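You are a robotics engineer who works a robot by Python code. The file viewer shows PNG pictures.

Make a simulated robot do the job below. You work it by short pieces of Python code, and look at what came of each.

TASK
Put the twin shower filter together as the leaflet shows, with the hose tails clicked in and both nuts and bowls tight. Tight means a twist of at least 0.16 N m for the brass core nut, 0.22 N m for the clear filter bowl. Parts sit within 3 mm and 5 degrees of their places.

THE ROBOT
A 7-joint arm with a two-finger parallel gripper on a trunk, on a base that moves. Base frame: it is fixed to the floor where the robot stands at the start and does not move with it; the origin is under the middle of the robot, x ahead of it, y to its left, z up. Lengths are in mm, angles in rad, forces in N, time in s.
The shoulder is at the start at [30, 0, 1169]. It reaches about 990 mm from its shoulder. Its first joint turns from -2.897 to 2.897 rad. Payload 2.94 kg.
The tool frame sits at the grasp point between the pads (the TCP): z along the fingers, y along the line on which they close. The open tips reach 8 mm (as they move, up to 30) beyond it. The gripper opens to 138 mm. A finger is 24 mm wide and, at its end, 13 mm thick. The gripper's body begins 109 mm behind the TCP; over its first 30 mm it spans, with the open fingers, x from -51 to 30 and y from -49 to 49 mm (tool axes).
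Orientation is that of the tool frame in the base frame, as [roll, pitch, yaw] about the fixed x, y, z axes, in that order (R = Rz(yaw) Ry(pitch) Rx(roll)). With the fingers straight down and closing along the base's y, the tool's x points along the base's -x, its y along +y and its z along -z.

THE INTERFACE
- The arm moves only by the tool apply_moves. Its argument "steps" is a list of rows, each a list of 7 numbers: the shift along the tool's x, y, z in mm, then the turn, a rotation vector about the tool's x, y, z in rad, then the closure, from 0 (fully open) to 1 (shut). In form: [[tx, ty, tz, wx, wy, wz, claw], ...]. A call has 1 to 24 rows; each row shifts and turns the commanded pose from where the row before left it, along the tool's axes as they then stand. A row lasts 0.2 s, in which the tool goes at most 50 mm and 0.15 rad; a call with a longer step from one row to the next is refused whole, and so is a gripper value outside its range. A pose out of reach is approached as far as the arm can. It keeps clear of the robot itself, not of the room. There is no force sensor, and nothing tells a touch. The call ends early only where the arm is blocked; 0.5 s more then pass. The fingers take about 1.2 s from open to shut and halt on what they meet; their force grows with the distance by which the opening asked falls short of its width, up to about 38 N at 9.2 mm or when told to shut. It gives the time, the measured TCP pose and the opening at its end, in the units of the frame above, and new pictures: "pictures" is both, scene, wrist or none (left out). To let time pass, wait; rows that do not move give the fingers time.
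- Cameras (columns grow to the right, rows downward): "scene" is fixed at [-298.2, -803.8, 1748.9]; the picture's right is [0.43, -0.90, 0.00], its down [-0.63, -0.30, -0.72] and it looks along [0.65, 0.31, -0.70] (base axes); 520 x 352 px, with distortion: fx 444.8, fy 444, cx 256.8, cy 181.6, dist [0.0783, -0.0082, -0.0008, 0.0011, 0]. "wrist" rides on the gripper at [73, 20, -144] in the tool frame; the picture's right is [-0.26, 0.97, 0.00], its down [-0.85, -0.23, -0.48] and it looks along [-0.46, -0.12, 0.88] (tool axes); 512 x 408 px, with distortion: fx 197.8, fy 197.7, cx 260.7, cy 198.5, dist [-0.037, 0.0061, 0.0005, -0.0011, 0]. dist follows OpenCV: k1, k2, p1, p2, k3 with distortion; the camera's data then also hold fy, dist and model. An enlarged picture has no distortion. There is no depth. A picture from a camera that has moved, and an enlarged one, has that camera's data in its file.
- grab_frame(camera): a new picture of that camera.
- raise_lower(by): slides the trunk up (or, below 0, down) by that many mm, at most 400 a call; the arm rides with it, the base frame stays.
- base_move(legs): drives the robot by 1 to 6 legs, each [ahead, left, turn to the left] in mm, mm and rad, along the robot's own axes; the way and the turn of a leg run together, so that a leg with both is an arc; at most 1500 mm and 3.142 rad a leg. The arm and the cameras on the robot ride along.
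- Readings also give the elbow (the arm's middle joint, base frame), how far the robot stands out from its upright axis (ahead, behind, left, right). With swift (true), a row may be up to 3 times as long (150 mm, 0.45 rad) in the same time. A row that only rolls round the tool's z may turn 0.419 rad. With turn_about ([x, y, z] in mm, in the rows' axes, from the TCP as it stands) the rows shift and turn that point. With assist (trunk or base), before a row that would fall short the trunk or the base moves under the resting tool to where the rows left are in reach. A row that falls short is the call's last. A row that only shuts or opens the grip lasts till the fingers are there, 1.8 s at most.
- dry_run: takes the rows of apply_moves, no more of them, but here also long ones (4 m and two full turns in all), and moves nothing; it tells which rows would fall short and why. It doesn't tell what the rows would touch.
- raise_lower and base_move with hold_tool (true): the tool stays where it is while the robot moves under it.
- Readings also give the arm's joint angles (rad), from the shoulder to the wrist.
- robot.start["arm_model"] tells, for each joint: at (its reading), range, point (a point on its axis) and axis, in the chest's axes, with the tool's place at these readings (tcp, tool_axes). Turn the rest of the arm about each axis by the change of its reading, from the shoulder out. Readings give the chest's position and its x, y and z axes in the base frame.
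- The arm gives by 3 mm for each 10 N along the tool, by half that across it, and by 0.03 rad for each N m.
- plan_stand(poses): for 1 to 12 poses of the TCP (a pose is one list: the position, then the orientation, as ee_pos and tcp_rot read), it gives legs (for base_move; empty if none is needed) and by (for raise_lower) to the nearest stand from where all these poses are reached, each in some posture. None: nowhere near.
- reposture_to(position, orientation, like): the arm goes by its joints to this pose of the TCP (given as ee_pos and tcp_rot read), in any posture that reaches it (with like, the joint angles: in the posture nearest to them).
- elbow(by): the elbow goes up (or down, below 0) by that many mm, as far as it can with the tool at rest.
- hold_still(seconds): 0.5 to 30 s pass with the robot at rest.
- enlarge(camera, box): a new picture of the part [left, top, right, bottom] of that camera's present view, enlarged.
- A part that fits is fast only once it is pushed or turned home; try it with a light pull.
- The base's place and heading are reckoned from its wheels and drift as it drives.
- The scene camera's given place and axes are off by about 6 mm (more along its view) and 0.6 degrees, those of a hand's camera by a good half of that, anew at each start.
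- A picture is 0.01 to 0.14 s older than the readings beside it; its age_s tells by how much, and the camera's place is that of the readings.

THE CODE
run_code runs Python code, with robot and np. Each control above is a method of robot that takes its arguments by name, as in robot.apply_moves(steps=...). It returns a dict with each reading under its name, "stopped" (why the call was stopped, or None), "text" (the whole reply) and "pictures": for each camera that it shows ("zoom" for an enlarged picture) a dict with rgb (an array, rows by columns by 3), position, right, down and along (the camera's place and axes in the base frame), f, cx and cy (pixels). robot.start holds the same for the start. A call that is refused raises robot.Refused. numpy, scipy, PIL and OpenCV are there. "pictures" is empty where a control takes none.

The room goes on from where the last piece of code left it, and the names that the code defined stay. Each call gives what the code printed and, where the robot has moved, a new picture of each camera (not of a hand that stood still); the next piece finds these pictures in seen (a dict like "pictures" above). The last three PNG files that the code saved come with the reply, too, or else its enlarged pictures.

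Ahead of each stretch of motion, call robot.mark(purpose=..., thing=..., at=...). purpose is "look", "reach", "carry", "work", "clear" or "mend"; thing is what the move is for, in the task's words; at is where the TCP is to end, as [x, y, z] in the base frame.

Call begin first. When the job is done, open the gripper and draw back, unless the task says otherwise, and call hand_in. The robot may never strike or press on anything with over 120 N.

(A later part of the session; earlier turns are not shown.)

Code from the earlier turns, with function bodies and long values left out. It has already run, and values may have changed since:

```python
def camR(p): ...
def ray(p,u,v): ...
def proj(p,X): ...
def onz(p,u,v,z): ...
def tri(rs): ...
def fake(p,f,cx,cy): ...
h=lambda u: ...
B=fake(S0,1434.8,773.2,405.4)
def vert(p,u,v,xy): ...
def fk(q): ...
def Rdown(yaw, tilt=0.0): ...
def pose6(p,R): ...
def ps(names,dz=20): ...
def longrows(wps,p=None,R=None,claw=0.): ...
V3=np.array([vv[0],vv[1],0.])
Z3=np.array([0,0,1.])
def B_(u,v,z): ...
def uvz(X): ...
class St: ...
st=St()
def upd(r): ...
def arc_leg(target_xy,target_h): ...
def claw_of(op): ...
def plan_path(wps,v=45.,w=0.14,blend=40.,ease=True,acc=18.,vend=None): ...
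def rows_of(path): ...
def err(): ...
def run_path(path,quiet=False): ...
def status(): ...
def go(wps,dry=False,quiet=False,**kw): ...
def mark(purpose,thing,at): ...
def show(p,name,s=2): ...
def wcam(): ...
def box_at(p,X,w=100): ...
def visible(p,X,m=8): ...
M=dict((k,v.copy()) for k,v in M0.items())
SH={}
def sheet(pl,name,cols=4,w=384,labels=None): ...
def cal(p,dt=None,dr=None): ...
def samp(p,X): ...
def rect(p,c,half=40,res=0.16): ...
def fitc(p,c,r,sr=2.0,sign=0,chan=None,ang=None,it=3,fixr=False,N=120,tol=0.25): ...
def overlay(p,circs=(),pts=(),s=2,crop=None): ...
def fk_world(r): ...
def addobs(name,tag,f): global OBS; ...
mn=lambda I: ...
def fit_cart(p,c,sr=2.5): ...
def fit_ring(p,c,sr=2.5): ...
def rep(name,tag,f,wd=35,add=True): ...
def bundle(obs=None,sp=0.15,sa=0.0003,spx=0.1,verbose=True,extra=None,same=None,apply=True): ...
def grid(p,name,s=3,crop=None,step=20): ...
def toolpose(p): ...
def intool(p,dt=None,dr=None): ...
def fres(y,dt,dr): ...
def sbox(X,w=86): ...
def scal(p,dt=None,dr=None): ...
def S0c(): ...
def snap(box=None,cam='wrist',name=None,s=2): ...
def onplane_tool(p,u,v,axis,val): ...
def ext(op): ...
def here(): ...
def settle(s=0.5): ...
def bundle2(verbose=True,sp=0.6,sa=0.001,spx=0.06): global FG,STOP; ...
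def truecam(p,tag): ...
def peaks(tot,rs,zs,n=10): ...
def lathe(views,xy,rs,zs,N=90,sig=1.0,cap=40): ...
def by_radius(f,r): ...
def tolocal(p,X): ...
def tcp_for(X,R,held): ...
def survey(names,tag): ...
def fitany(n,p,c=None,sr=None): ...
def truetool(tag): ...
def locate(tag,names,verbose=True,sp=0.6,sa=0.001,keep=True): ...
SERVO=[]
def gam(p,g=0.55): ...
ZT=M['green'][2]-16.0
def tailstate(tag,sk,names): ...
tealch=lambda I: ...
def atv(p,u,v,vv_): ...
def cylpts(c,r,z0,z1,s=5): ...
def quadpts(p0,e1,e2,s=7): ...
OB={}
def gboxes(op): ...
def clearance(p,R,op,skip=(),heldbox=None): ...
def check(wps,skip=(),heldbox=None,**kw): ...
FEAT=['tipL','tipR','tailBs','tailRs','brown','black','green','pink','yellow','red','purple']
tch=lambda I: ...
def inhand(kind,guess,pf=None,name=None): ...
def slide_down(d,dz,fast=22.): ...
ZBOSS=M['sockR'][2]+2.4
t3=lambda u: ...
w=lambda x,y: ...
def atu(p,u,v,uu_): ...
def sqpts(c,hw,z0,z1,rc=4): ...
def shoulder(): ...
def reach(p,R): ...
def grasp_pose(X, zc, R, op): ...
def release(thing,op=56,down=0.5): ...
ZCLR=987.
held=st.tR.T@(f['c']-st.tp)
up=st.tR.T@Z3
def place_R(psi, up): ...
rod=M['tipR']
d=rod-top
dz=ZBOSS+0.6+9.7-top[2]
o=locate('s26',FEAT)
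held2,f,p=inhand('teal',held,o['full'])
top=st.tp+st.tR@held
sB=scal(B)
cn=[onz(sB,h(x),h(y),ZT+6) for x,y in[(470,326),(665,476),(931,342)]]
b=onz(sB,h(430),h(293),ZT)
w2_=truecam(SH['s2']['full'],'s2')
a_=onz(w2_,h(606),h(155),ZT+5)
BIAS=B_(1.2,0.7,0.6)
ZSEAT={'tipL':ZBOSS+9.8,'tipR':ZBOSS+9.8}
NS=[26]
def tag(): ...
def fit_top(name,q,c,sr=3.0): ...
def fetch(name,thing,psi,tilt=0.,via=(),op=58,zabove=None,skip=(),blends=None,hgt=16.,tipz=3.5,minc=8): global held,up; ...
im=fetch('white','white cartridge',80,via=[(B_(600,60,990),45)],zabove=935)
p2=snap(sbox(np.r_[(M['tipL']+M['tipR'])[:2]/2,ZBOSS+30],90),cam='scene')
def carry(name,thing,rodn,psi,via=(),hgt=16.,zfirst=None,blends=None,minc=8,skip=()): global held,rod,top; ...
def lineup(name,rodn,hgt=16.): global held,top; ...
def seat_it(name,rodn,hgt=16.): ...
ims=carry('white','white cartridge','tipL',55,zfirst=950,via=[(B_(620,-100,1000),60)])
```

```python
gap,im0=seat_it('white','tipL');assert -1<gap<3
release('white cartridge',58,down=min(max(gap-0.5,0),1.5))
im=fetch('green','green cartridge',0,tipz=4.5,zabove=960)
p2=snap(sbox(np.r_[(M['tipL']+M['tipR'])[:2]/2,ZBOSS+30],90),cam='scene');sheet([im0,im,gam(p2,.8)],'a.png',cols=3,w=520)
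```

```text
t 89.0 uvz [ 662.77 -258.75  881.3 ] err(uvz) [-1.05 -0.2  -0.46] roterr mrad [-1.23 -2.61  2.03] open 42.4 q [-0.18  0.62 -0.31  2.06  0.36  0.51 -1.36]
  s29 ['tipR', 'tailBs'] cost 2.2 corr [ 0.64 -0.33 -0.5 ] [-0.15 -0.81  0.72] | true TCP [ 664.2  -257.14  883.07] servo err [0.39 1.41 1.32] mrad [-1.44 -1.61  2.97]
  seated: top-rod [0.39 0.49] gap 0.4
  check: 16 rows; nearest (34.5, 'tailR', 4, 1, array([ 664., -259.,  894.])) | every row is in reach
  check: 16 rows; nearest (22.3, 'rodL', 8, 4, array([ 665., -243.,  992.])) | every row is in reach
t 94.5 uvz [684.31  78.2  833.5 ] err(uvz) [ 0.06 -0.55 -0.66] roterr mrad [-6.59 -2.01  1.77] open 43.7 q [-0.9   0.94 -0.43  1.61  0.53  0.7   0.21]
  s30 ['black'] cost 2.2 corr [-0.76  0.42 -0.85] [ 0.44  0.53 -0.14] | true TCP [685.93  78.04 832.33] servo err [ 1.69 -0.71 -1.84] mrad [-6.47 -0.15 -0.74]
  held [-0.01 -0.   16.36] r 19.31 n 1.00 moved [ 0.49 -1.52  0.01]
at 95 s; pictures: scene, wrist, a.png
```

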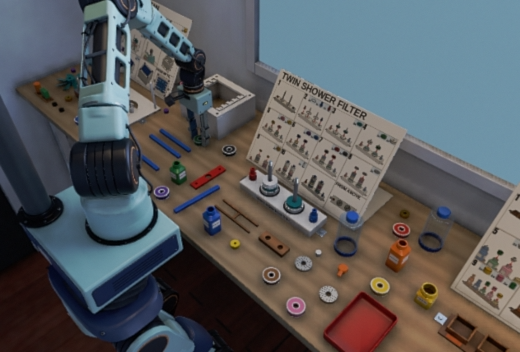

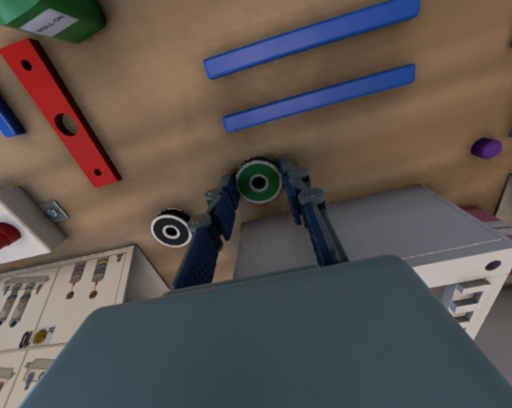

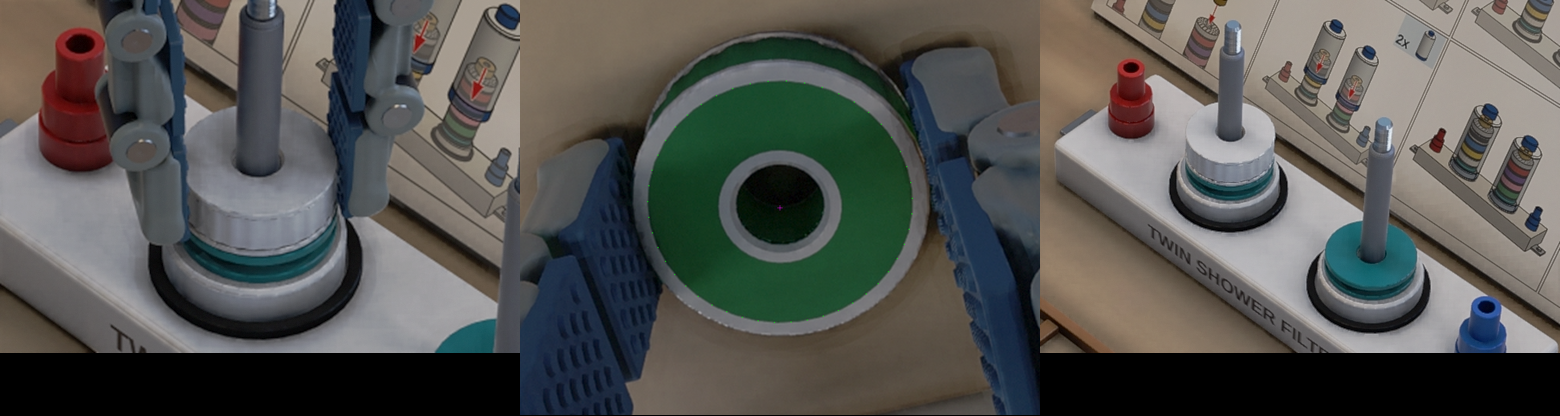

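```python
ims=carry('green','green cartridge','tipR',-25,zfirst=985,via=[(B_(650,-200,1005),-15)])
sheet(ims,'a.png',cols=2,w=780)
```

```text
check: 17 rows; nearest (27.8, 'bar1', 12, 1, array([684.,  79., 846.])) | every row is in reach
  check: 17 rows; nearest (4.0, 'rodR', 12, 17, array([ 663., -352.,  975.])) | every row is in reach
t 98.4 uvz [ 663.44 -349.67  977.  ] err(uvz) [0.23 2.08 1.56] roterr mrad [-4.51  0.05  5.1 ] open 43.7 q [-0.31  0.54 -0.74  1.97  0.48  0.81 -0.27]
  s31 ['tipL', 'brown', 'pink', 'yellow'] cost 1.6 corr [-0.54  0.71  0.17] [-0.68 -0.22  0.01] | true TCP [ 664.46 -350.08  976.16] servo err [1.26 1.67 0.72] mrad [-2.94  0.6   3.75]
  top - tip [ 0.05  0.92 21.12] fit [ 0.04  0.93 21.12] r 19.31 n 1.00
at 98 s; pictures: scene, wrist, a.png
```

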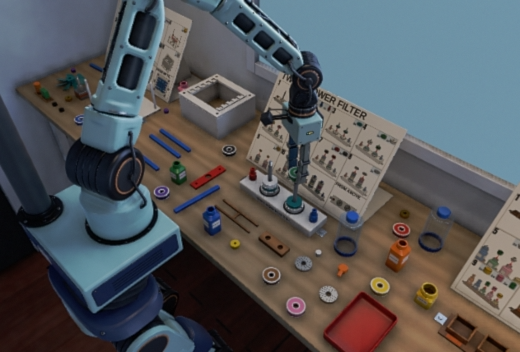

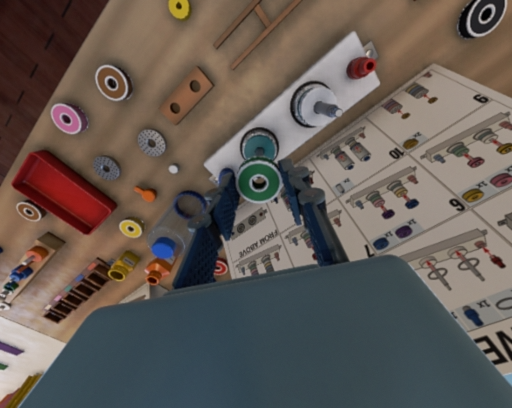

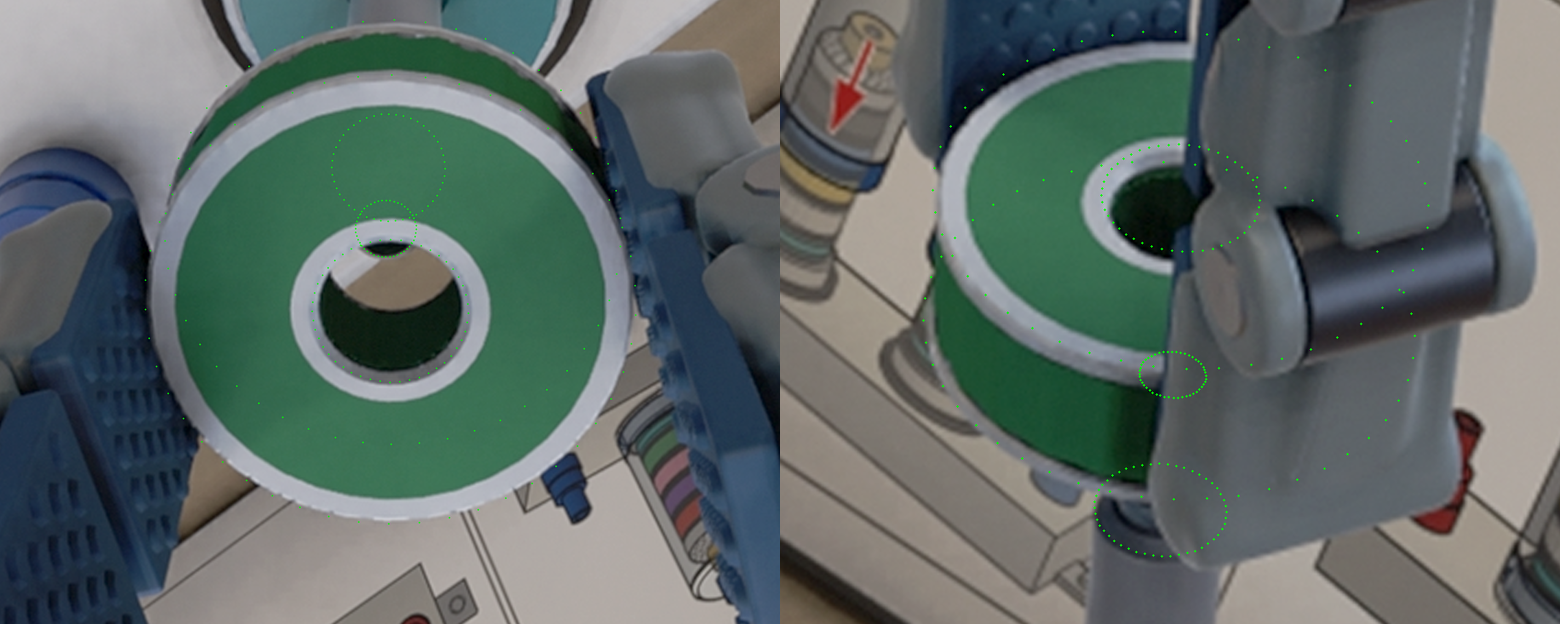

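```python
OB['tray']=np.vstack([quadpts(B_(430,-636,800),B_(152,0,0),B_(0,0,20),5),quadpts(B_(582,-636,800),B_(0,-100,0),B_(0,0,20),5)])
gap,im0=seat_it('green','tipR');assert -1<gap<3
release('green cartridge',58,down=min(max(gap-0.5,0),1.5))
im=fetch('pink','pink cartridge',-60,tipz=4.5,zabove=915)
ims=carry('pink','pink cartridge','tipR',-35,zfirst=930,via=[(B_(610,-400,1000),-42)],blends=[45,40,15])
sheet([im0,im]+ims,'a.png',cols=2,w=640)
```

```text
t 100.6 uvz [ 662.46 -352.57  884.6 ] err(uvz) [-0.71  0.11  1.12] roterr mrad [1.7  1.58 5.1 ] open 43.7 q [-0.19  0.71 -0.59  1.99  0.65  0.64 -0.4 ]
  s32 ['tipL', 'tipR', 'tailRs', 'brown', 'yellow'] cost 2.2 corr [-0.22  0.94 -0.04] [-0.24  0.7   0.59] | true TCP [ 664.16 -351.49  885.36] servo err [0.99 1.19 1.88] mrad [0.33 1.21 3.53]
  seated: top-rod [-0.27 -0.44] gap 1.9
  check: 14 rows; nearest (13.7, 'tailB', 8, 1, array([ 663., -353.,  894.])) | every row is in reach
  check: 14 rows; nearest (15.8, 'rodR', 4, 5, array([ 619., -392.,  979.])) | every row is in reach
t 106.1 uvz [ 441.91 -552.65  835.2 ] err(uvz) [ 0.82 -1.29  1.04] roterr mrad [-1.43 -1.52  5.97] open 43.5 q [ 0.53  0.76 -0.57  2.17  0.95  0.48 -0.81]
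  s33 ['brown'] cost 2.2 corr [-1.23  0.31 -0.18] [0.13 0.48 0.1 ] | true TCP [ 442.69 -552.47  834.51] servo err [ 1.59 -1.11  0.35] mrad [ 1.95 -3.79  4.07]
  held [ 2.27  0.12 18.57] r 19.35 n 1.00 moved [-0.58  0.24 -0.  ]
  check: 13 rows; nearest (47.4, 'brown', 12, 1, array([ 441., -551.,  846.])) | every row is in reach
  check: 13 rows; nearest (4.1, 'rodR', 12, 13, array([ 665., -353.,  978.])) | every row is in reach
t 109.1 uvz [ 664.47 -351.96  978.7 ] err(uvz) [-0.44  1.35  1.05] roterr mrad [-1.57 -1.09  5.64] open 43.5 q [-0.33  0.55 -0.79  1.96  0.53  0.84 -0.14]
  s34 ['tipL', 'brown', 'yellow', 'red'] cost 2.2 corr [-0.24  0.07 -0.85] [0.47 0.16 0.51] | true TCP [ 666.24 -352.3   978.71] servo err [1.33 1.01 1.06] mrad [-0.45 -0.82  4.61]
  top - tip [ 0.13  0.29 21.46] fit [ 0.13  0.27 21.46] r 19.34 n 1.00
at 109 s; pictures: scene, wrist, a.png
```

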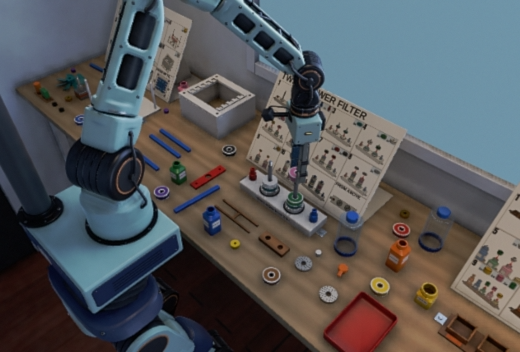

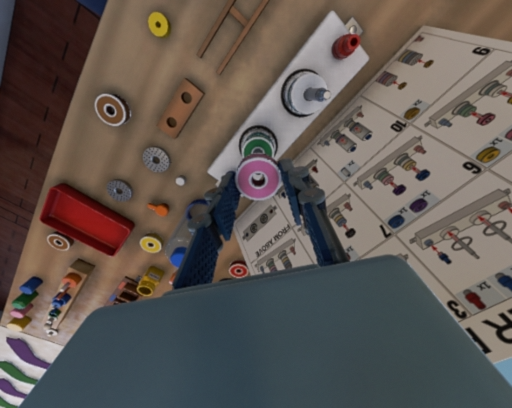

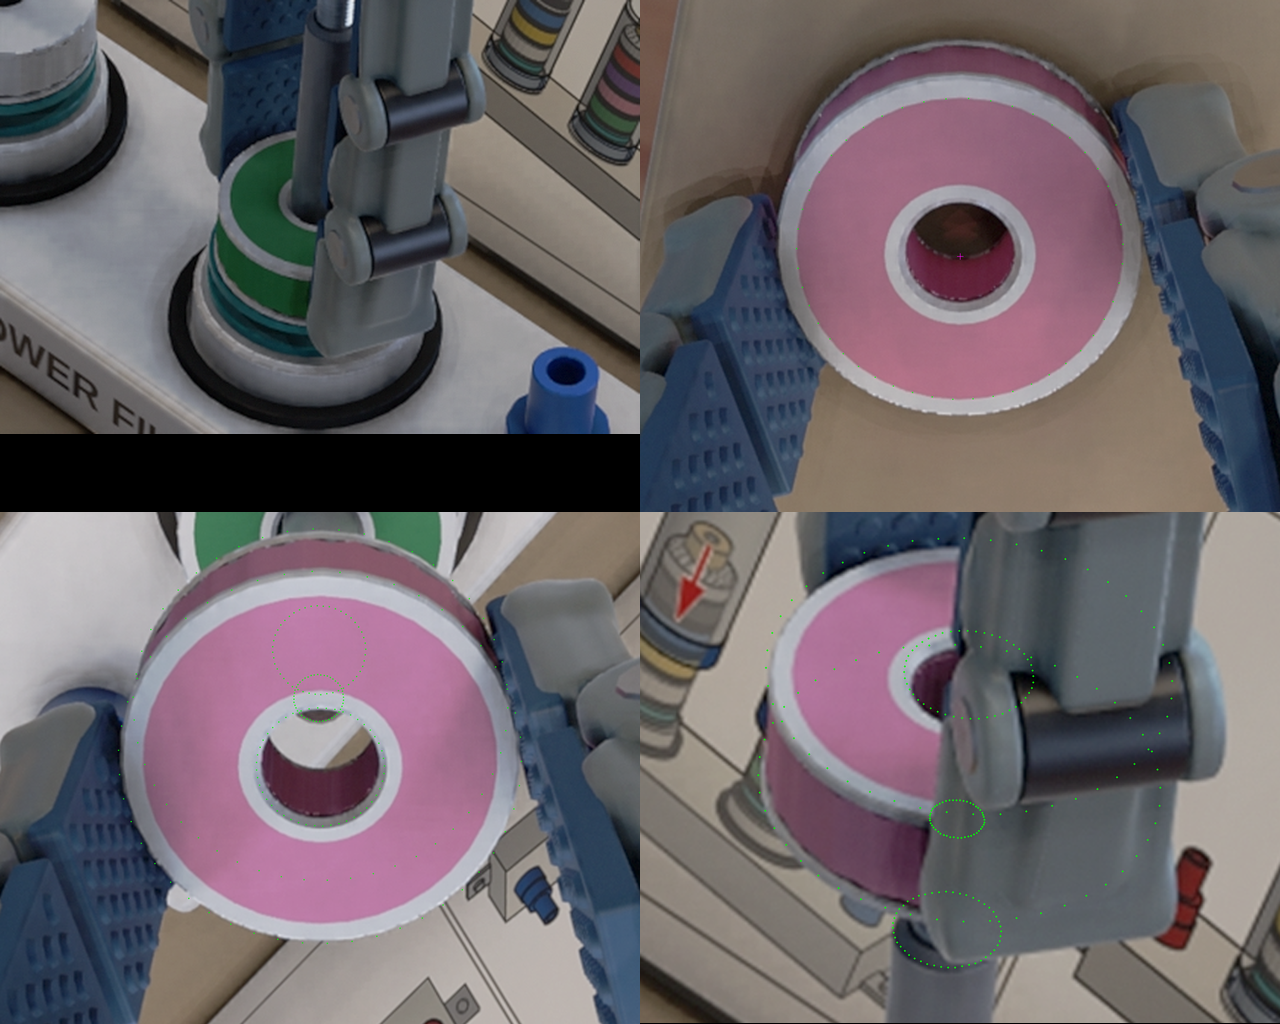

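```python
def stack_top(rodn,z0,r=19.39,sign=1,chan=mn):
    X=np.r_[M[rodn][:2],z0];q=scal(snap(sbox(X,60),cam='scene'));f=fitc(q,X,r,sr=2.0,sign=sign,chan=chan,tol=0.3)
    o_,d_=ray(q,*f['px']);t=np.dot(X[:2]-o_[:2],d_[:2])/np.dot(d_[:2],d_[:2]);print('  stack top',rodn,'%.1f'%(o_+t*d_)[2],'expected %.1f'%z0,'side off %.1f n %.2f r %.1f'%(np.linalg.norm((o_+t*d_-X)[:2]),f['n'],f['r']))
gap,im0=seat_it('pink','tipR');assert -1<gap<3
release('pink cartridge',58,down=min(max(gap-0.5,0),1.5))
im=fetch('yellow','yellow cartridge',-30,tipz=4.5,zabove=985,via=[(B_(630,-520,990),-32)],blends=[25,60,55])
stack_top('tipR',ZSEAT['tipR']);stack_top('tipL',ZSEAT['tipL'],21.9,-1)
ims=carry('yellow','yellow cartridge','tipL',-10,zfirst=990,via=[(B_(640,-420,1005),-20)],blends=[55,60,15])
sheet([im0,im]+ims,'a.png',cols=2,w=640)
```

```text
t 111.1 uvz [ 664.82 -353.85  903.2 ] err(uvz) [ 0.04 -0.27  1.85] roterr mrad [-1.57 -1.09  5.64] open 43.5 q [-0.24  0.69 -0.67  1.99  0.67  0.69 -0.26]
  s35 ['tipL', 'brown', 'yellow'] cost 4.2 corr [-1.38  0.31 -0.18] [-0.94 -0.27 -1.5 ] | true TCP [ 665.76 -352.91  903.76] servo err [0.97 0.68 2.41] mrad [-0.72 -2.16  4.23]
  seated: top-rod [-0.32 -0.32] gap 2.0
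  check: 15 rows; nearest (10.8, 'tray', 8, 14, array([ 624., -658.,  843.])) | every row is in reach
  check: 15 rows; nearest (20.0, 'rodR', 4, 3, array([ 664., -357.,  984.])) | every row is in reach
t 116.9 uvz [ 625.86 -657.31  837.9 ] err(uvz) [1.94 0.79 3.74] roterr mrad [-2.61 -7.73  2.38] open 43.8 q [ 0.48  1.07 -0.58  1.42  0.69  0.86 -0.76]
  s36 [] cost 0.0 corr [0. 0. 0.] [0. 0. 0.] | true TCP [ 628.24 -656.9   838.69] servo err [4.32 1.19 4.52] mrad [-3.28 -4.84  0.43]
  held [ 1.61 -0.12 22.73] r 19.50 n 1.00 moved [ 1.78  1.12 -0.  ]
  stack top tipR 883.5 expected 883.1 side off 0.4 n 0.90 r 19.4
  stack top tipL 867.8 expected 867.1 side off 0.3 n 0.72 r 22.0
  check: 16 rows; nearest (11.9, 'tray', 12, 1, array([ 624., -658.,  846.])) | every row is in reach
  check: 16 rows; nearest (4.1, 'rodL', 12, 16, array([ 665., -258.,  982.])) | every row is in reach
t 120.5 uvz [ 665.81 -259.26  982.2 ] err(uvz) [ 1.02 -1.34  0.38] roterr mrad [-3.33 -0.61  5.28] open 43.8 q [-0.49  0.46 -0.68  2.02  0.41  0.78 -0.27]
  s37 ['tipR', 'tailBs', 'tailRs', 'brown', 'black'] cost 4.3 corr [-0.83 -0.5  -0.3 ] [-0.63  0.53  1.32] | true TCP [ 666.68 -257.87  982.6 ] servo err [1.89 0.06 0.78] mrad [-3.52  0.07  2.9 ]
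  top - tip [ 0.69 -0.72 21.18] fit [ 0.63 -0.74 21.18] r 19.47 n 1.00
at 121 s; pictures: scene, wrist, a.png
```

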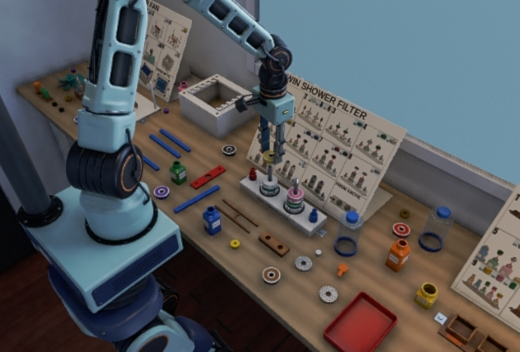

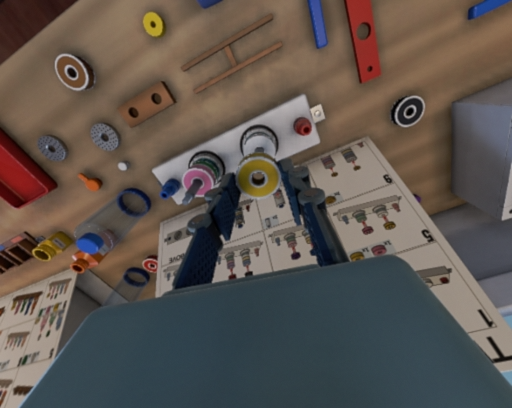

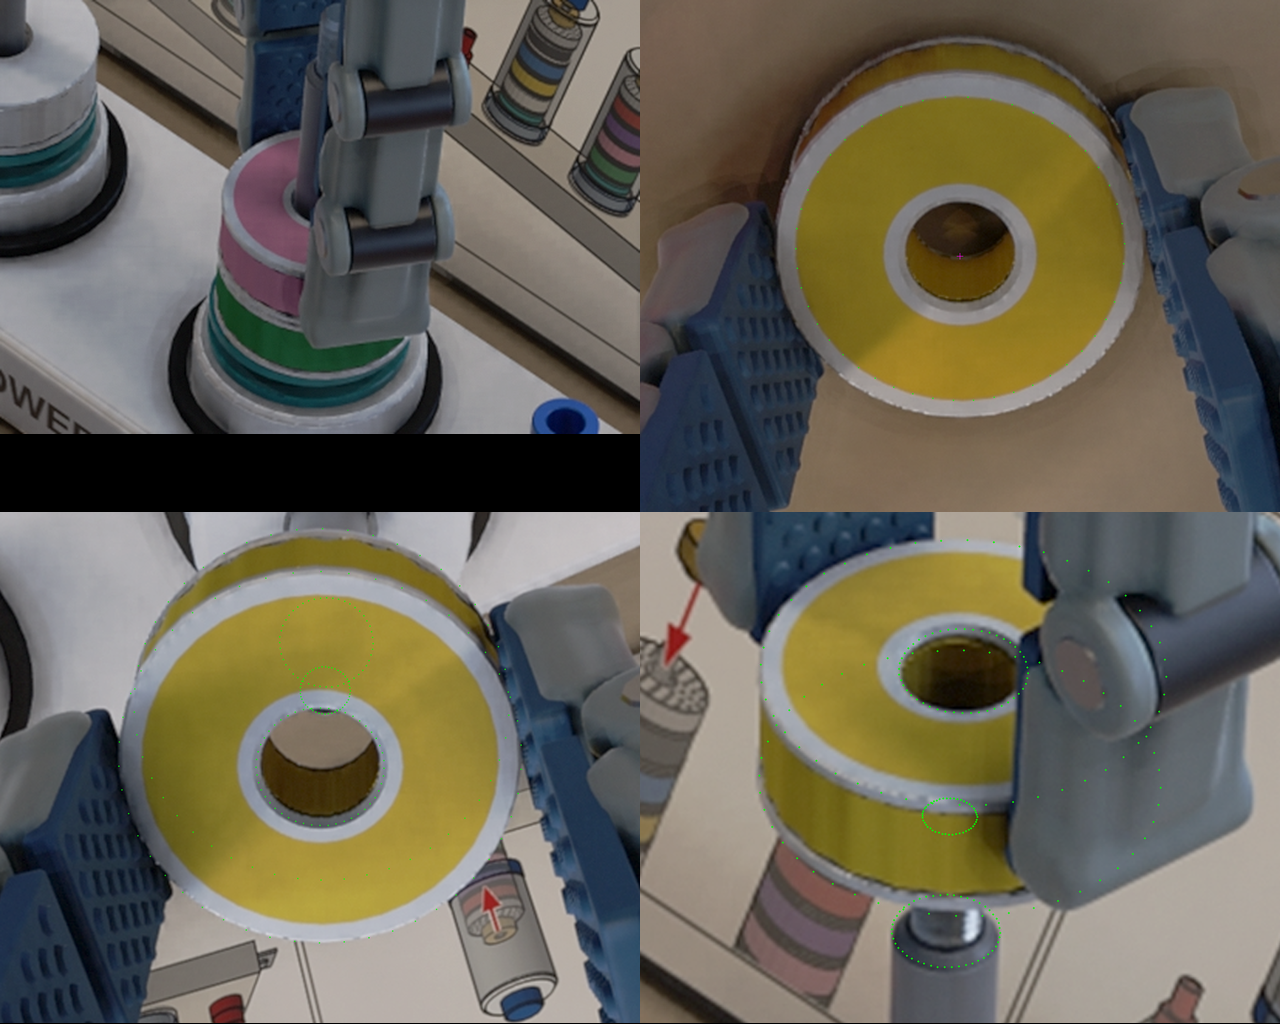

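```python
def jac(q):
    p_,R_,pts,axs=fk(q);C=np.array(st.r['chest axes']).T
    return np.vstack([C@np.cross(axs,p_-pts).T,C@axs.T])
D_=[s for s in SERVO if s[0] not in('s13','s14','s18','s19','s22','s26','s29')]
for s in D_: print(s[0],uvz(s[2]).round(),uvz(s[4]).round(1),(uvz(s[5])*1000).round(1),s[6].round(1))
Js=[jac(s[6]) for s in D_];W=np.r_[1,1,1,300,300,300]
Y=[np.r_[s[4],s[5]]*W for s in D_]
def feats(s,J): return np.c_[J*W[:,None]*0.002,np.eye(6)[:,:3]]
Xs=[feats(s,J) for s,J in zip(D_,Js)]
res_=[]
for i in range(len(D_)):
    idx=[j for j in range(len(D_)) if np.linalg.norm(D_[j][2]-D_[i][2])>8 and abs(D_[j][1]-D_[i][1])>3]
    A_=np.vstack([Xs[j] for j in idx]);b_=np.concatenate([Y[j] for j in idx]);w_=np.linalg.solve(A_.T@A_+np.eye(A_.shape[1])*0.5,A_.T@b_);res_.append((Y[i]-Xs[i]@w_)[:3])
print('raw sd',np.std([uvz(y[:3]) for y in Y],0),'cv sd',np.sqrt(np.mean([uvz(r_)**2 for r_ in res_],0)),w_)
```

```text
s6 [ 665. -258.  857.] [0.7 0.2 0.6] [ 1.2 -3.   2.2] [-0.2  0.7 -0.3  2.   0.5  0.5 -0.5]
s7 [690. 209. 832.] [ 0.6  2.7 -1.1] [1.5 1.7 3.7] [-0.9  1.1 -0.3  1.2  0.3  0.9  0.4]
s8 [ 664. -353.  875.] [ 3.  -0.8  0.8] [-4.7  1.7  1.7] [-0.1  0.7 -0.5  2.   0.6  0.6 -0.4]
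s9 [ 662. -351.  857.] [ 2.2 -0.3  1.4] [-3.9  0.4  2.3] [-0.1  0.7 -0.4  2.   0.6  0.5 -0.4]
s10 [ 542. -368.  857.] [ 0.  -0.7 -0.3] [-2.3 -2.6  1.7] [ 0.1  0.6 -0.4  2.4  0.7  0.3 -0.8]
s11 [ 542. -367.  855.] [ 0.9 -0.3 -0.1] [-3.1 -3.   1. ] [ 0.1  0.6 -0.4  2.3  0.7  0.3 -0.8]
s12 [ 665. -420.  896.] [ 0.9 -0.9  1.9] [-1.7 -3.7  2.2] [ 0.   0.7 -0.5  1.9  0.5  0.7 -0.6]
s15 [ 542. -411.  858.] [1.4 1.1 1.3] [-2.9  2.4  0.9] [ 0.2  0.6 -0.4  2.3  0.6  0.4 -1. ]
s16 [ 541. -412.  854.] [2.1 1.2 2.3] [-3.   2.6 -0.2] [ 0.2  0.6 -0.4  2.3  0.6  0.4 -1. ]
s17 [ 664. -190.  895.] [2.  1.6 0.7] [ 0.1 -3.4 -1.3] [-0.5  0.6 -0.4  2.1  0.5  0.6 -0.3]
s20 [795. -48. 835.] [0.5 3.1 0.1] [1.1 1.4 2.2] [-0.3  1.  -0.1  1.4  0.1  0.8 -1.4]
s21 [ 664. -258.  975.] [0.3 1.9 0.3] [-0.8 -1.6  3.5] [-0.1  0.4 -0.2  2.   0.1  0.7 -1.4]
s23 [ 741. -719.  836.] [3.1 1.4 1.4] [-0.4 -1.4  5.4] [ 0.6  1.3 -0.5  0.8  0.6  1.  -0.6]
s24 [ 738. -720.  831.] [3.2 0.7 1.3] [-0.4 -3.1  5.3] [ 0.6  1.3 -0.5  0.8  0.6  1.  -0.6]
s25 [ 661. -350.  976.] [ 1.8 -1.3  1. ] [ 0.8 -3.2  5.6] [-0.4  0.5 -0.8  2.1  0.5  0.7  0. ]
s27 [530. 270. 833.] [-0.7 -1.1 -1.7] [-2.5 -5.4  0.1] [-1.1  1.  -0.1  1.5  0.1  0.7 -0.4]
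s28 [ 663. -258.  975.] [-0.3  1.   1.6] [-3.7 -4.3  1.9] [-0.3  0.4 -0.4  2.   0.2  0.7 -1.3]
s30 [684.  79. 834.] [ 1.7 -0.7 -1.8] [-6.5 -0.1 -0.7] [-0.9  0.9 -0.4  1.6  0.5  0.7  0.2]
s31 [ 663. -352.  975.] [1.3 1.7 0.7] [-2.9  0.6  3.7] [-0.3  0.5 -0.7  2.   0.5  0.8 -0.3]
s32 [ 663. -353.  883.] [1.  1.2 1.9] [0.3 1.2 3.5] [-0.2  0.7 -0.6  2.   0.6  0.6 -0.4]
s33 [ 441. -551.  834.] [ 1.6 -1.1  0.3] [ 2.  -3.8  4.1] [ 0.5  0.8 -0.6  2.2  0.9  0.5 -0.8]
s34 [ 665. -353.  978.] [1.3 1.  1.1] [-0.4 -0.8  4.6] [-0.3  0.6 -0.8  2.   0.5  0.8 -0.1]
s35 [ 665. -354.  901.] [1.  0.7 2.4] [-0.7 -2.2  4.2] [-0.2  0.7 -0.7  2.   0.7  0.7 -0.3]
s36 [ 624. -658.  834.] [4.3 1.2 4.5] [-3.3 -4.8  0.4] [ 0.5  1.1 -0.6  1.4  0.7  0.9 -0.8]
s37 [ 665. -258.  982.] [1.9 0.1 0.8] [-3.5  0.1  2.9] [-0.5  0.5 -0.7  2.   0.4  0.8 -0.3]
raw sd [1.14 1.19 1.31] cv sd [0.92 1.15 1.36] [-2.22  0.25 -1.09  0.16  1.14 -0.57 -0.59  0.89 -0.74  0.89]
at 121 s; pictures: none, as the robot has not moved
```

```python
qb=scal(snap(sbox(M['blue'],60),cam='scene'));f=fit_cart(qb,M['blue'],3);print('blue',uvz(f['c']),f['r'],f['n'])
if f['n']>0.7: M['blue']=f['c']
def bias(P): v_=P@V3+300;return B_(1.3-0.0022*v_,0.5,0.9-0.004*v_)
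BIAS=bias(M['blue'])
gap,im0=seat_it('yellow','tipL');assert -1<gap<3
release('yellow cartridge',60,down=min(max(gap-0.5,0),1.5))
im=fetch('blue','blue cartridge',68,tilt=8,op=60,tipz=3.8,zabove=945,via=[(B_(545,150,1000),40)])
sheet([im0,im],'a.png',cols=2,w=640)
```

```text
blue [468.8  449.76 815.95] 19.38701630735935 0.2916666666666667
t 122.6 uvz [ 665.26 -258.29  907.4 ] err(uvz) [ 1.09 -1.1   1.6 ] roterr mrad [-4.01 -4.55  4.28] open 43.8 q [-0.39  0.61 -0.57  2.06  0.56  0.61 -0.39]
  s38 ['tipL', 'tipR', 'tailBs', 'tailRs', 'black'] cost 4.5 corr [ 0.35 -0.14  0.15] [ 0.49 -1.65 -0.32] | true TCP [ 665.37 -257.45  907.94] servo err [ 1.2  -0.26  2.14] mrad [-2.84 -4.48  3.  ]
  seated: top-rod [-0.52 -0.29] gap 2.1
  check: 24 rows; nearest (18.5, 'plate', 8, 24, array([468., 445., 838.])) | every row is in reach
  check: 24 rows; nearest (22.6, 'rodL', 8, 3, array([ 663., -253.,  986.])) | every row is in reach
t 129.3 uvz [465.52 444.91 835.1 ] err(uvz) [-2.68  0.11 -2.44] roterr mrad [-5.06 -2.87  2.5 ] open 43.9 q [-1.33  1.23 -0.17  0.9   0.18  0.89 -0.02]
  s39 [] cost 0.0 corr [0. 0. 0.] [0. 0. 0.] | true TCP [463.62 445.29 835.9 ] servo err [-4.58  0.48 -1.64] mrad [-5.1  -2.92  4.51]
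  held [-3.02 -0.17 20.56] r 19.51 n 1.00 moved [-3.43  1.34 -0.02]
at 129 s; pictures: scene, wrist, a.png
```

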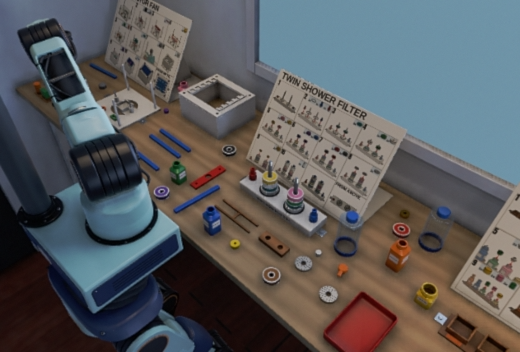

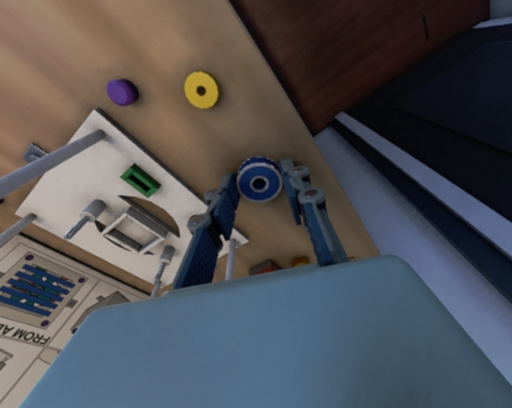

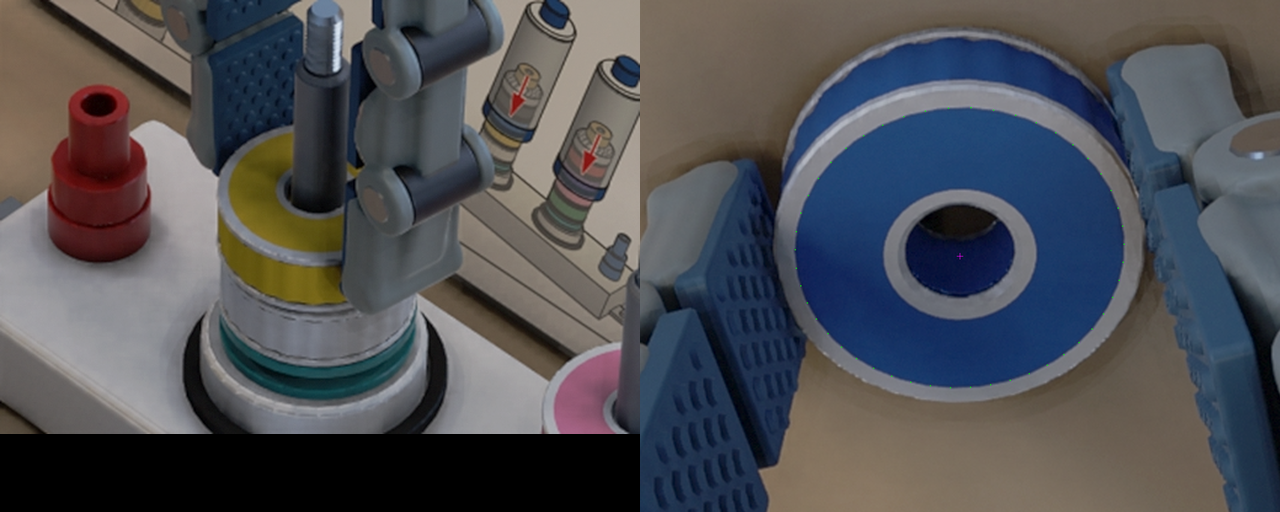

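```python
held,f,p=inhand('cart',held);held=tolocal(p,by_radius(f,19.36));print(held)
BIAS=B_(1.0,0.6,0.9)
ims=carry('blue','blue cartridge','tipL',35,zfirst=950,via=[(B_(590,-30,1005),45)])
sheet(ims,'a.png',cols=2,w=780)
```

```text
in hand [-2.52 -0.   19.36] n 1.00 rms 0.03
[-2.41  0.03 19.1 ]
  check: 22 rows; nearest (24.2, 'post1', 12, 7, array([506., 297., 967.])) | every row is in reach
  check: 22 rows; nearest (3.0, 'rodL', 12, 22, array([ 659., -260.,  977.])) | every row is in reach
t 134.2 uvz [ 659.2  -260.66  979.6 ] err(uvz) [-0.21 -0.16  2.23] roterr mrad [-7.92 -0.69 -0.15] open 43.9 q [-0.3   0.36 -0.51  2.14  0.46  0.63 -1.15]
  s40 ['tipR', 'tailBs', 'tailRs', 'black', 'red', 'purple'] cost 10.5 corr [ 1.07  1.01 -2.39] [-0.5  -0.72  0.94] | true TCP [ 661.17 -259.42  978.38] servo err [1.76 1.07 1.01] mrad [-6.02 -1.1  -0.07]
  top - tip [ 0.78  0.36 21.09] fit [ 0.71  0.26 21.09] r 19.31 n 1.00
at 134 s; pictures: scene, wrist, a.png
```

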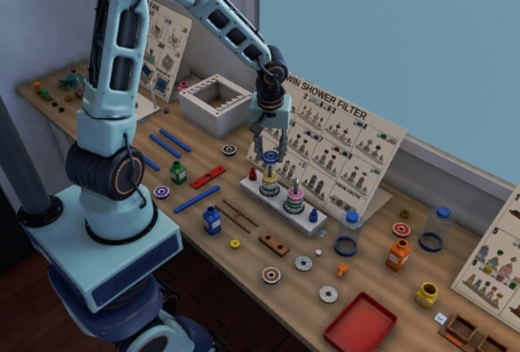

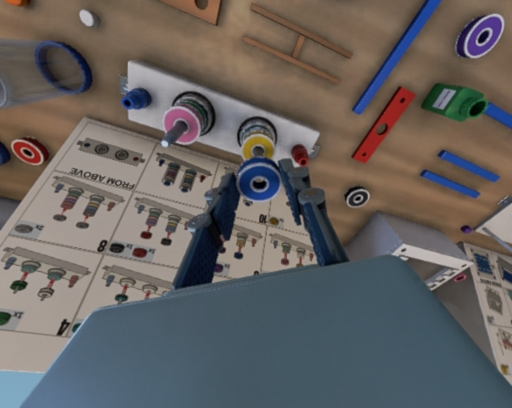

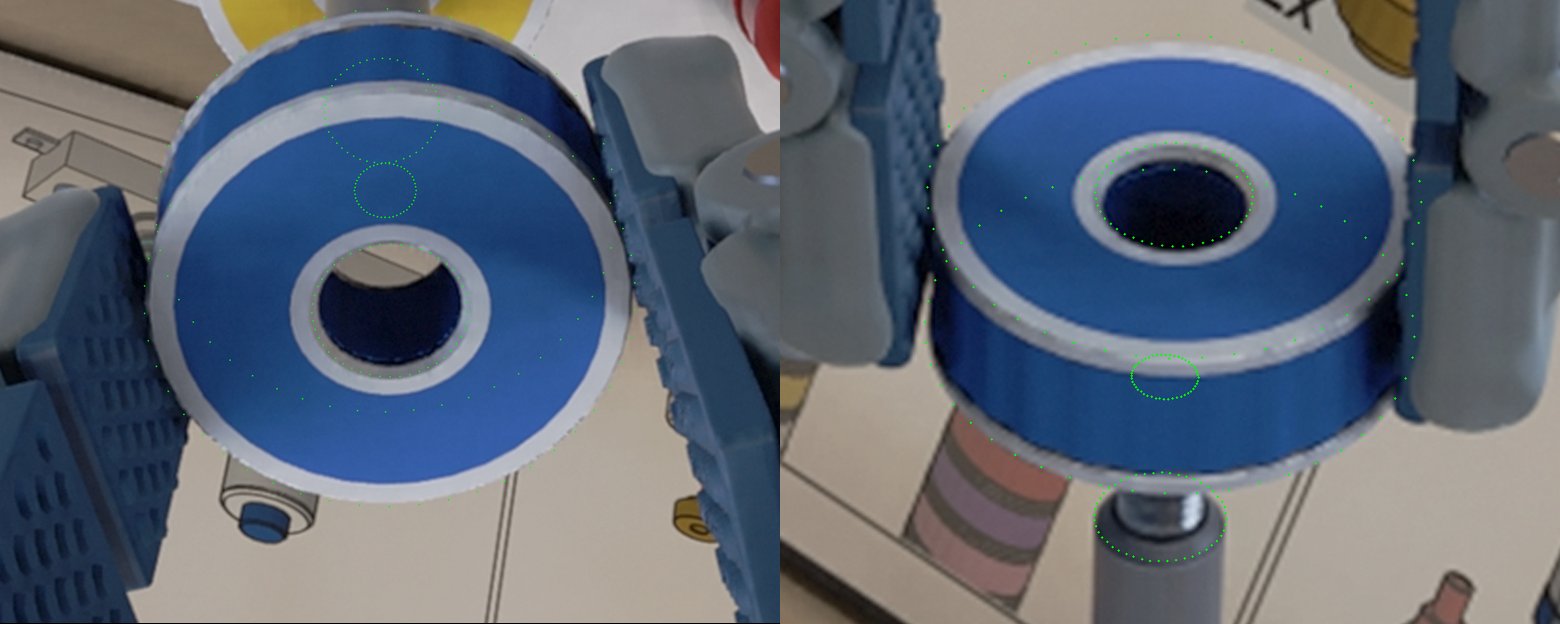

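```python
def check(wps,skip=(),heldbox=None,**kw):
    path=plan_path(wps,**kw);pp=[(st.cp,st.cR,st.claw)]+path;best=(1e9,)
    for i in range(1,len(pp)):
        for f_ in(0.5,1):
            c_=clearance(pp[i-1][0]*(1-f_)+pp[i][0]*f_,pp[i][1],138*(1-pp[i][2]),skip,heldbox)
            if c_[0]<best[0]: best=c_+(i,uvz(pp[i][0]).round())
    sel=path if len(path)<=24 else [path[int(round(i))] for i in np.linspace(0,len(path)-1,24)]
    t=robot.dry_run(steps=rows_of(sel))['text']
    print('  check:',len(path),'rows; nearest',best,'|',t[:300]);return best[0] if 'every row is in reach' in t else -1
gap,im0=seat_it('blue','tipL');assert -1<gap<3
release('blue cartridge',58,down=min(max(gap-0.5,0),1.5))
BIAS=B_(0.5,0.3,0)
im=fetch('purple','purple cartridge',20,tipz=4.5,zabove=945,via=[(B_(540,-70,985),25)],blends=[25,50,45])
stack_top('tipR',ZSEAT['tipR']);stack_top('tipL',ZSEAT['tipL'])
sheet([im0,im],'a.png',cols=2,w=640)
```

```text
t 136.2 uvz [ 658.59 -260.45  918.3 ] err(uvz) [-0.1   0.31  0.86] roterr mrad [-7.92 -0.7   1.85] open 43.9 q [-0.19  0.49 -0.39  2.17  0.59  0.48 -1.29]
  s41 ['tipR', 'black'] cost 3.0 corr [1.12 0.13 1.05] [-0.02 -0.49  0.21] | true TCP [ 659.51 -259.48  919.83] servo err [0.82 1.28 2.4 ] mrad [-5.96 -0.07 -0.06]
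  seated: top-rod [-0.89  0.31] gap 2.1
  check: 15 rows; nearest (33.3, 'bar4', 8, 15, array([448., -30., 835.])) | every row is in reach
  check: 15 rows; nearest (19.7, 'rodL', 8, 3, array([ 654., -254.,  990.])) | every row is in reach
t 141.6 uvz [447.86 -30.53 834.4 ] err(uvz) [ 0.18 -0.96 -0.36] roterr mrad [-4.31 -1.58  5.89] open 43.7 q [-0.83  0.57 -0.08  2.5   0.51  0.08 -0.1 ]
  s42 [] cost 0.0 corr [0. 0. 0.] [0. 0. 0.] | true TCP [448.55 -29.3  832.88] servo err [ 0.87  0.27 -1.88] mrad [-3.43  0.55  6.19]
  held [ 0.61  0.12 16.93] r 19.25 n 0.99 moved [-0.25 -0.18  0.  ]
  stack top tipR 883.5 expected 883.1 side off 0.4 n 0.90 r 19.4
  stack top tipL 899.4 expected 899.1 side off 0.3 n 0.90 r 19.4
at 142 s; pictures: scene, wrist, a.png
```

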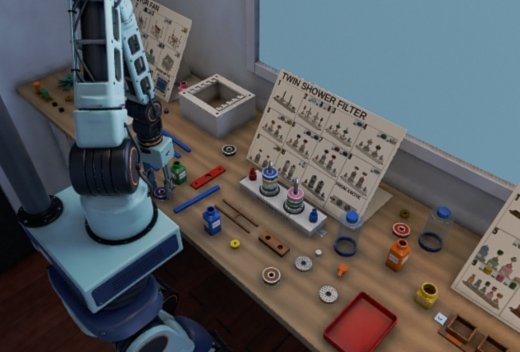

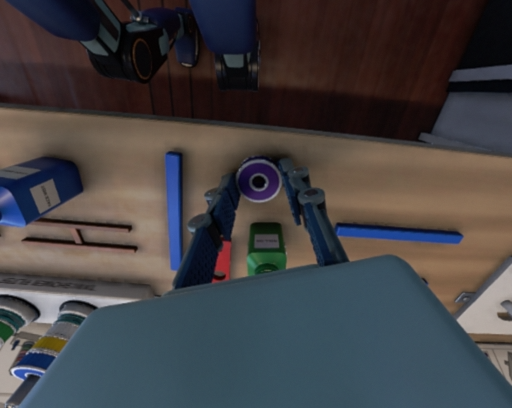

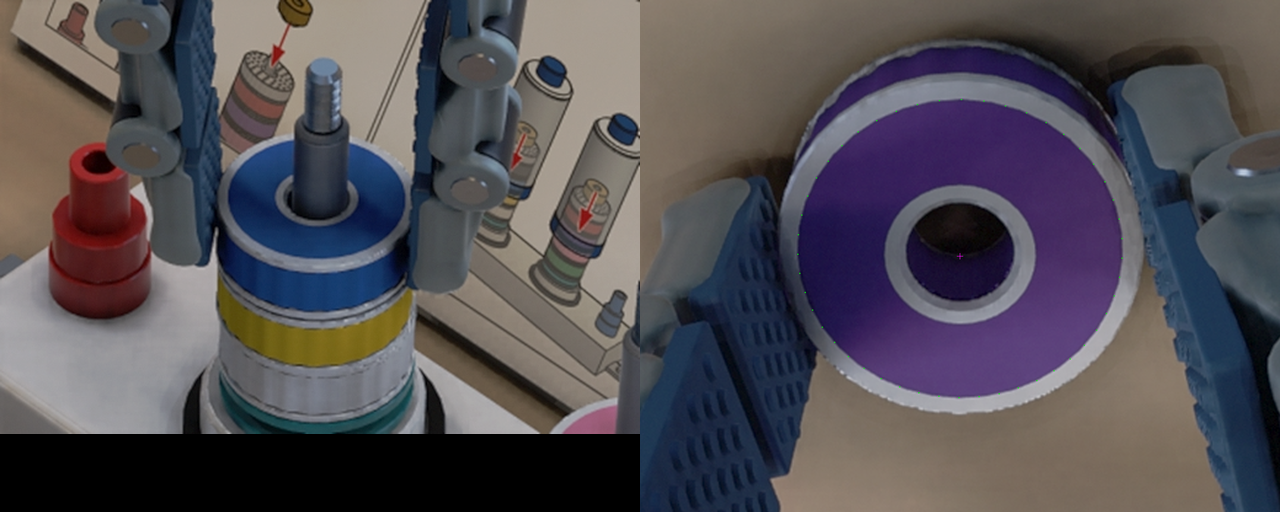

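```python
held,f,p=inhand('cart',held);held=tolocal(p,by_radius(f,19.34));print(held)
BIAS=B_(1.2,0.6,0.9)
ims=carry('purple','purple cartridge','tipR',-10,zfirst=960,via=[(B_(580,-220,1000),5)],blends=[45,60,15])
sheet(ims,'a.png',cols=2,w=780)
print(clearance(grasp_pose(M['red'],ZT+4.5,Rdown(np.radians(-45)),44.4),Rdown(np.radians(-45)),56,skip=('red',)))
for tl in(0,4):
    print(tl,[(y,clearance(grasp_pose(M['red'],ZT+5,Rdown(np.radians(y),np.radians(tl)),44.4),Rdown(np.radians(y),np.radians(tl)),56,skip=('red',))[:2],round(reach(grasp_pose(M['red'],ZT+5,Rdown(np.radians(y),np.radians(tl)),44.4),Rdown(np.radians(y),np.radians(tl))))) for y in(-60,-52,-45,-38,-30,80,90,100)])
```

```text
in hand [ 0.07 -0.06 18.26] n 0.99 rms 0.03
[ 0.26 -0.   17.82]
  check: 15 rows; nearest (29.3, 'greenB', 12, 1, array([448., -30., 847.])) | every row is in reach
  check: 15 rows; nearest (3.8, 'rodR', 12, 15, array([ 663., -352.,  977.])) | every row is in reach
t 145.1 uvz [ 663.11 -350.22  976.6 ] err(uvz) [-0.36  1.53  0.  ] roterr mrad [-7.91 -1.36  4.31] open 43.7 q [-0.29  0.53 -0.72  1.97  0.46  0.81 -0.51]
  s43 ['tipL', 'tailBs', 'tailRs', 'brown', 'black'] cost 4.4 corr [ 0.49 -0.3  -0.13] [ 0.35 -0.7   1.58] | true TCP [ 664.84 -351.15  977.53] servo err [1.37 0.6  0.93] mrad [-6.62 -1.04  3.69]
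  top - tip [ 0.19 -0.12 21.03] fit [ 0.21 -0.12 21.03] r 19.36 n 1.00
(15.2, 'bowl2', 0)
0 [(-60, (14.7, 'leaflet'), 691), (-52, (16.5, 'bowl2'), 691), (-45, (15.7, 'bowl2'), 691), (-38, (15.7, 'bowl2'), 691), (-30, (12.0, 'bowl2'), 691), (80, (27.5, 'bowl2'), 691), (90, (32.7, 'bowl2'), 691), (100, (29.0, 'leaflet'), 691)]
4 [(-60, (12.4, 'leaflet'), 673), (-52, (21.3, 'leaflet'), 672), (-45, (21.7, 'bowl2'), 671), (-38, (19.5, 'bowl2'), 670), (-30, (14.2, 'bowl2'), 670), (80, (20.3, 'bowl2'), 700), (90, (24.0, 'bowl2'), 703), (100, (26.0, 'bowl2'), 706)]
at 145 s; pictures: scene, wrist, a.png
```

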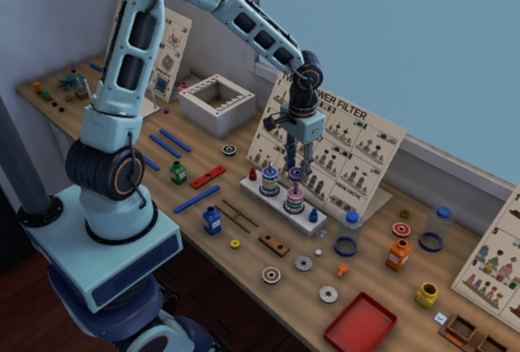

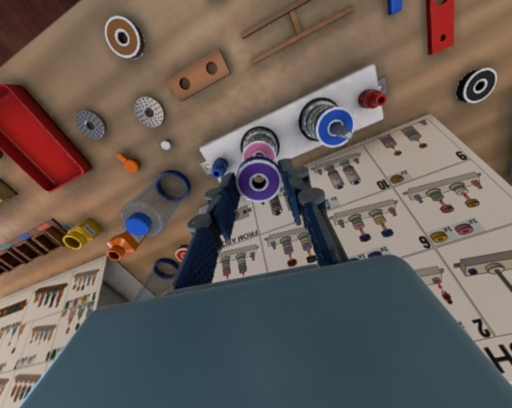

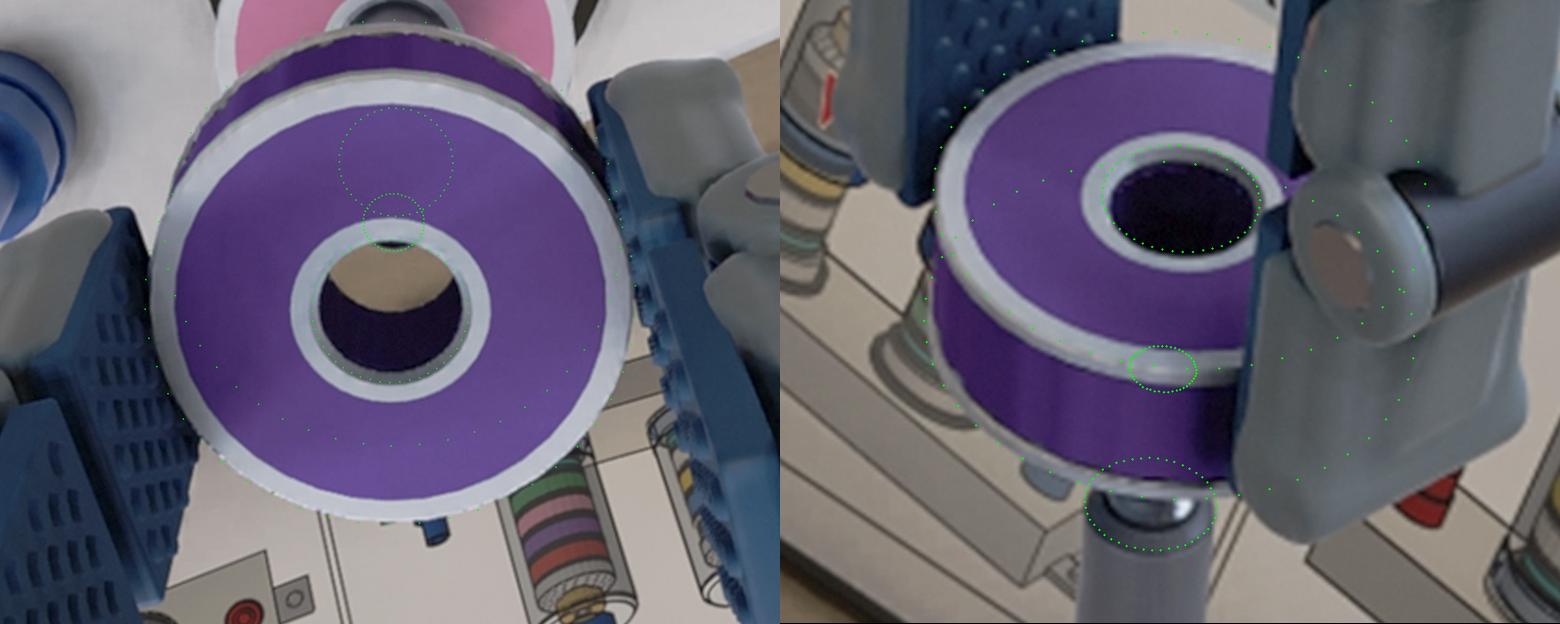

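```python
qn=truecam(SH['s23']['nutR'],'s23');sn=scal(snap(sbox(M['nutR'],45),cam='scene'))
f1=fitc(qn,M['nutR'],4.6,sr=2.5,sign=1);f2=fitc(sn,M['nutR'],4.6,sr=2.5,sign=1)
X,e=tri([ray(qn,*f1['px']),ray(sn,*f2['px'])]);print('nutR',uvz(X),e,f1['r'],f2['r'],f1['n'],f2['n'])
rs=np.arange(3,17,0.1);zs=np.arange(ZT-3,ZT+17,0.1);print(peaks(lathe([qn,sn],X,rs,zs),rs,zs,8))
sheet([overlay(gam(qn),[(f1['c'],f1['r'])],crop=(X,25),s=3),overlay(gam(sn),[(f2['c'],f2['r'])],crop=(X,25),s=3)],'b.png',cols=2,w=700)
M['nutR']=X;OB['nutR']=cylpts(X,14,800,812)
gap,im0=seat_it('purple','tipR');assert -1<gap<3
release('purple cartridge',57,down=min(max(gap-0.5,0),1.5))
BIAS=B_(2.8,1.0,1.8)
im=fetch('red','red cartridge',-40,tilt=4,op=57,tipz=4.0,zabove=985,via=[(B_(735,-560,1000),-32)],blends=[25,60,50])
stack_top('tipR',ZSEAT['tipR'])
sheet([im0,im],'a.png',cols=2,w=640)
```

```text
nutR [ 871.39 -576.9   815.11] [0.08746711701587585, 0.08746711701564165] 4.338233595058597 4.343819015641715 0.9583333333333334 0.9
[(4.3, 815.05, 4.04), (12.8, 815.15, 3.25), (12.9, 806.05, 2.55), (3.0, 813.85, 2.44), (12.4, 802.05, 2.17), (3.0, 816.85, 2.11), (11.1, 800.55, 2.07), (13.3, 803.15, 2.03)]
t 147.1 uvz [ 663.58 -351.85  917.3 ] err(uvz) [ 0.32 -0.23  0.57] roterr mrad [-6.11 -2.69  5.31] open 43.7 q [-0.2   0.64 -0.61  1.99  0.56  0.68 -0.59]
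  s44 ['tipL', 'tipR', 'brown'] cost 2.7 corr [-0.06 -0.76  0.35] [-1.26  1.34  0.  ] | true TCP [ 664.39 -351.54  918.69] servo err [1.13 0.09 1.96] mrad [-3.88 -1.85  3.66]
  seated: top-rod [-0.25 -0.46] gap 1.7
  check: 15 rows; nearest (10.4, 'nutR', 4, 14, array([ 810., -600.,  842.])) | every row is in reach
  check: 15 rows; nearest (18.8, 'rodR', 4, 3, array([ 666., -360.,  991.])) | every row is in reach
t 151.8 uvz [ 810.7  -599.28  835.  ] err(uvz) [0.77 1.01 1.77] roterr mrad [-1.99 -6.4   3.09] open 42.6 q [ 0.31  1.3  -0.65  0.91  0.73  1.04 -0.19]
  s45 [] cost 0.0 corr [0. 0. 0.] [0. 0. 0.] | true TCP [ 812.06 -600.05  835.01] servo err [2.13 0.24 1.79] mrad [-1.58 -5.65  2.  ]
  held [-1.2  -0.05 19.21] r 19.45 n 1.00 moved [-0.26 -1.1  -0.  ]
  stack top tipR 899.3 expected 899.1 side off 0.5 n 0.91 r 19.4
at 152 s; pictures: scene, wrist, b.png, a.png
```

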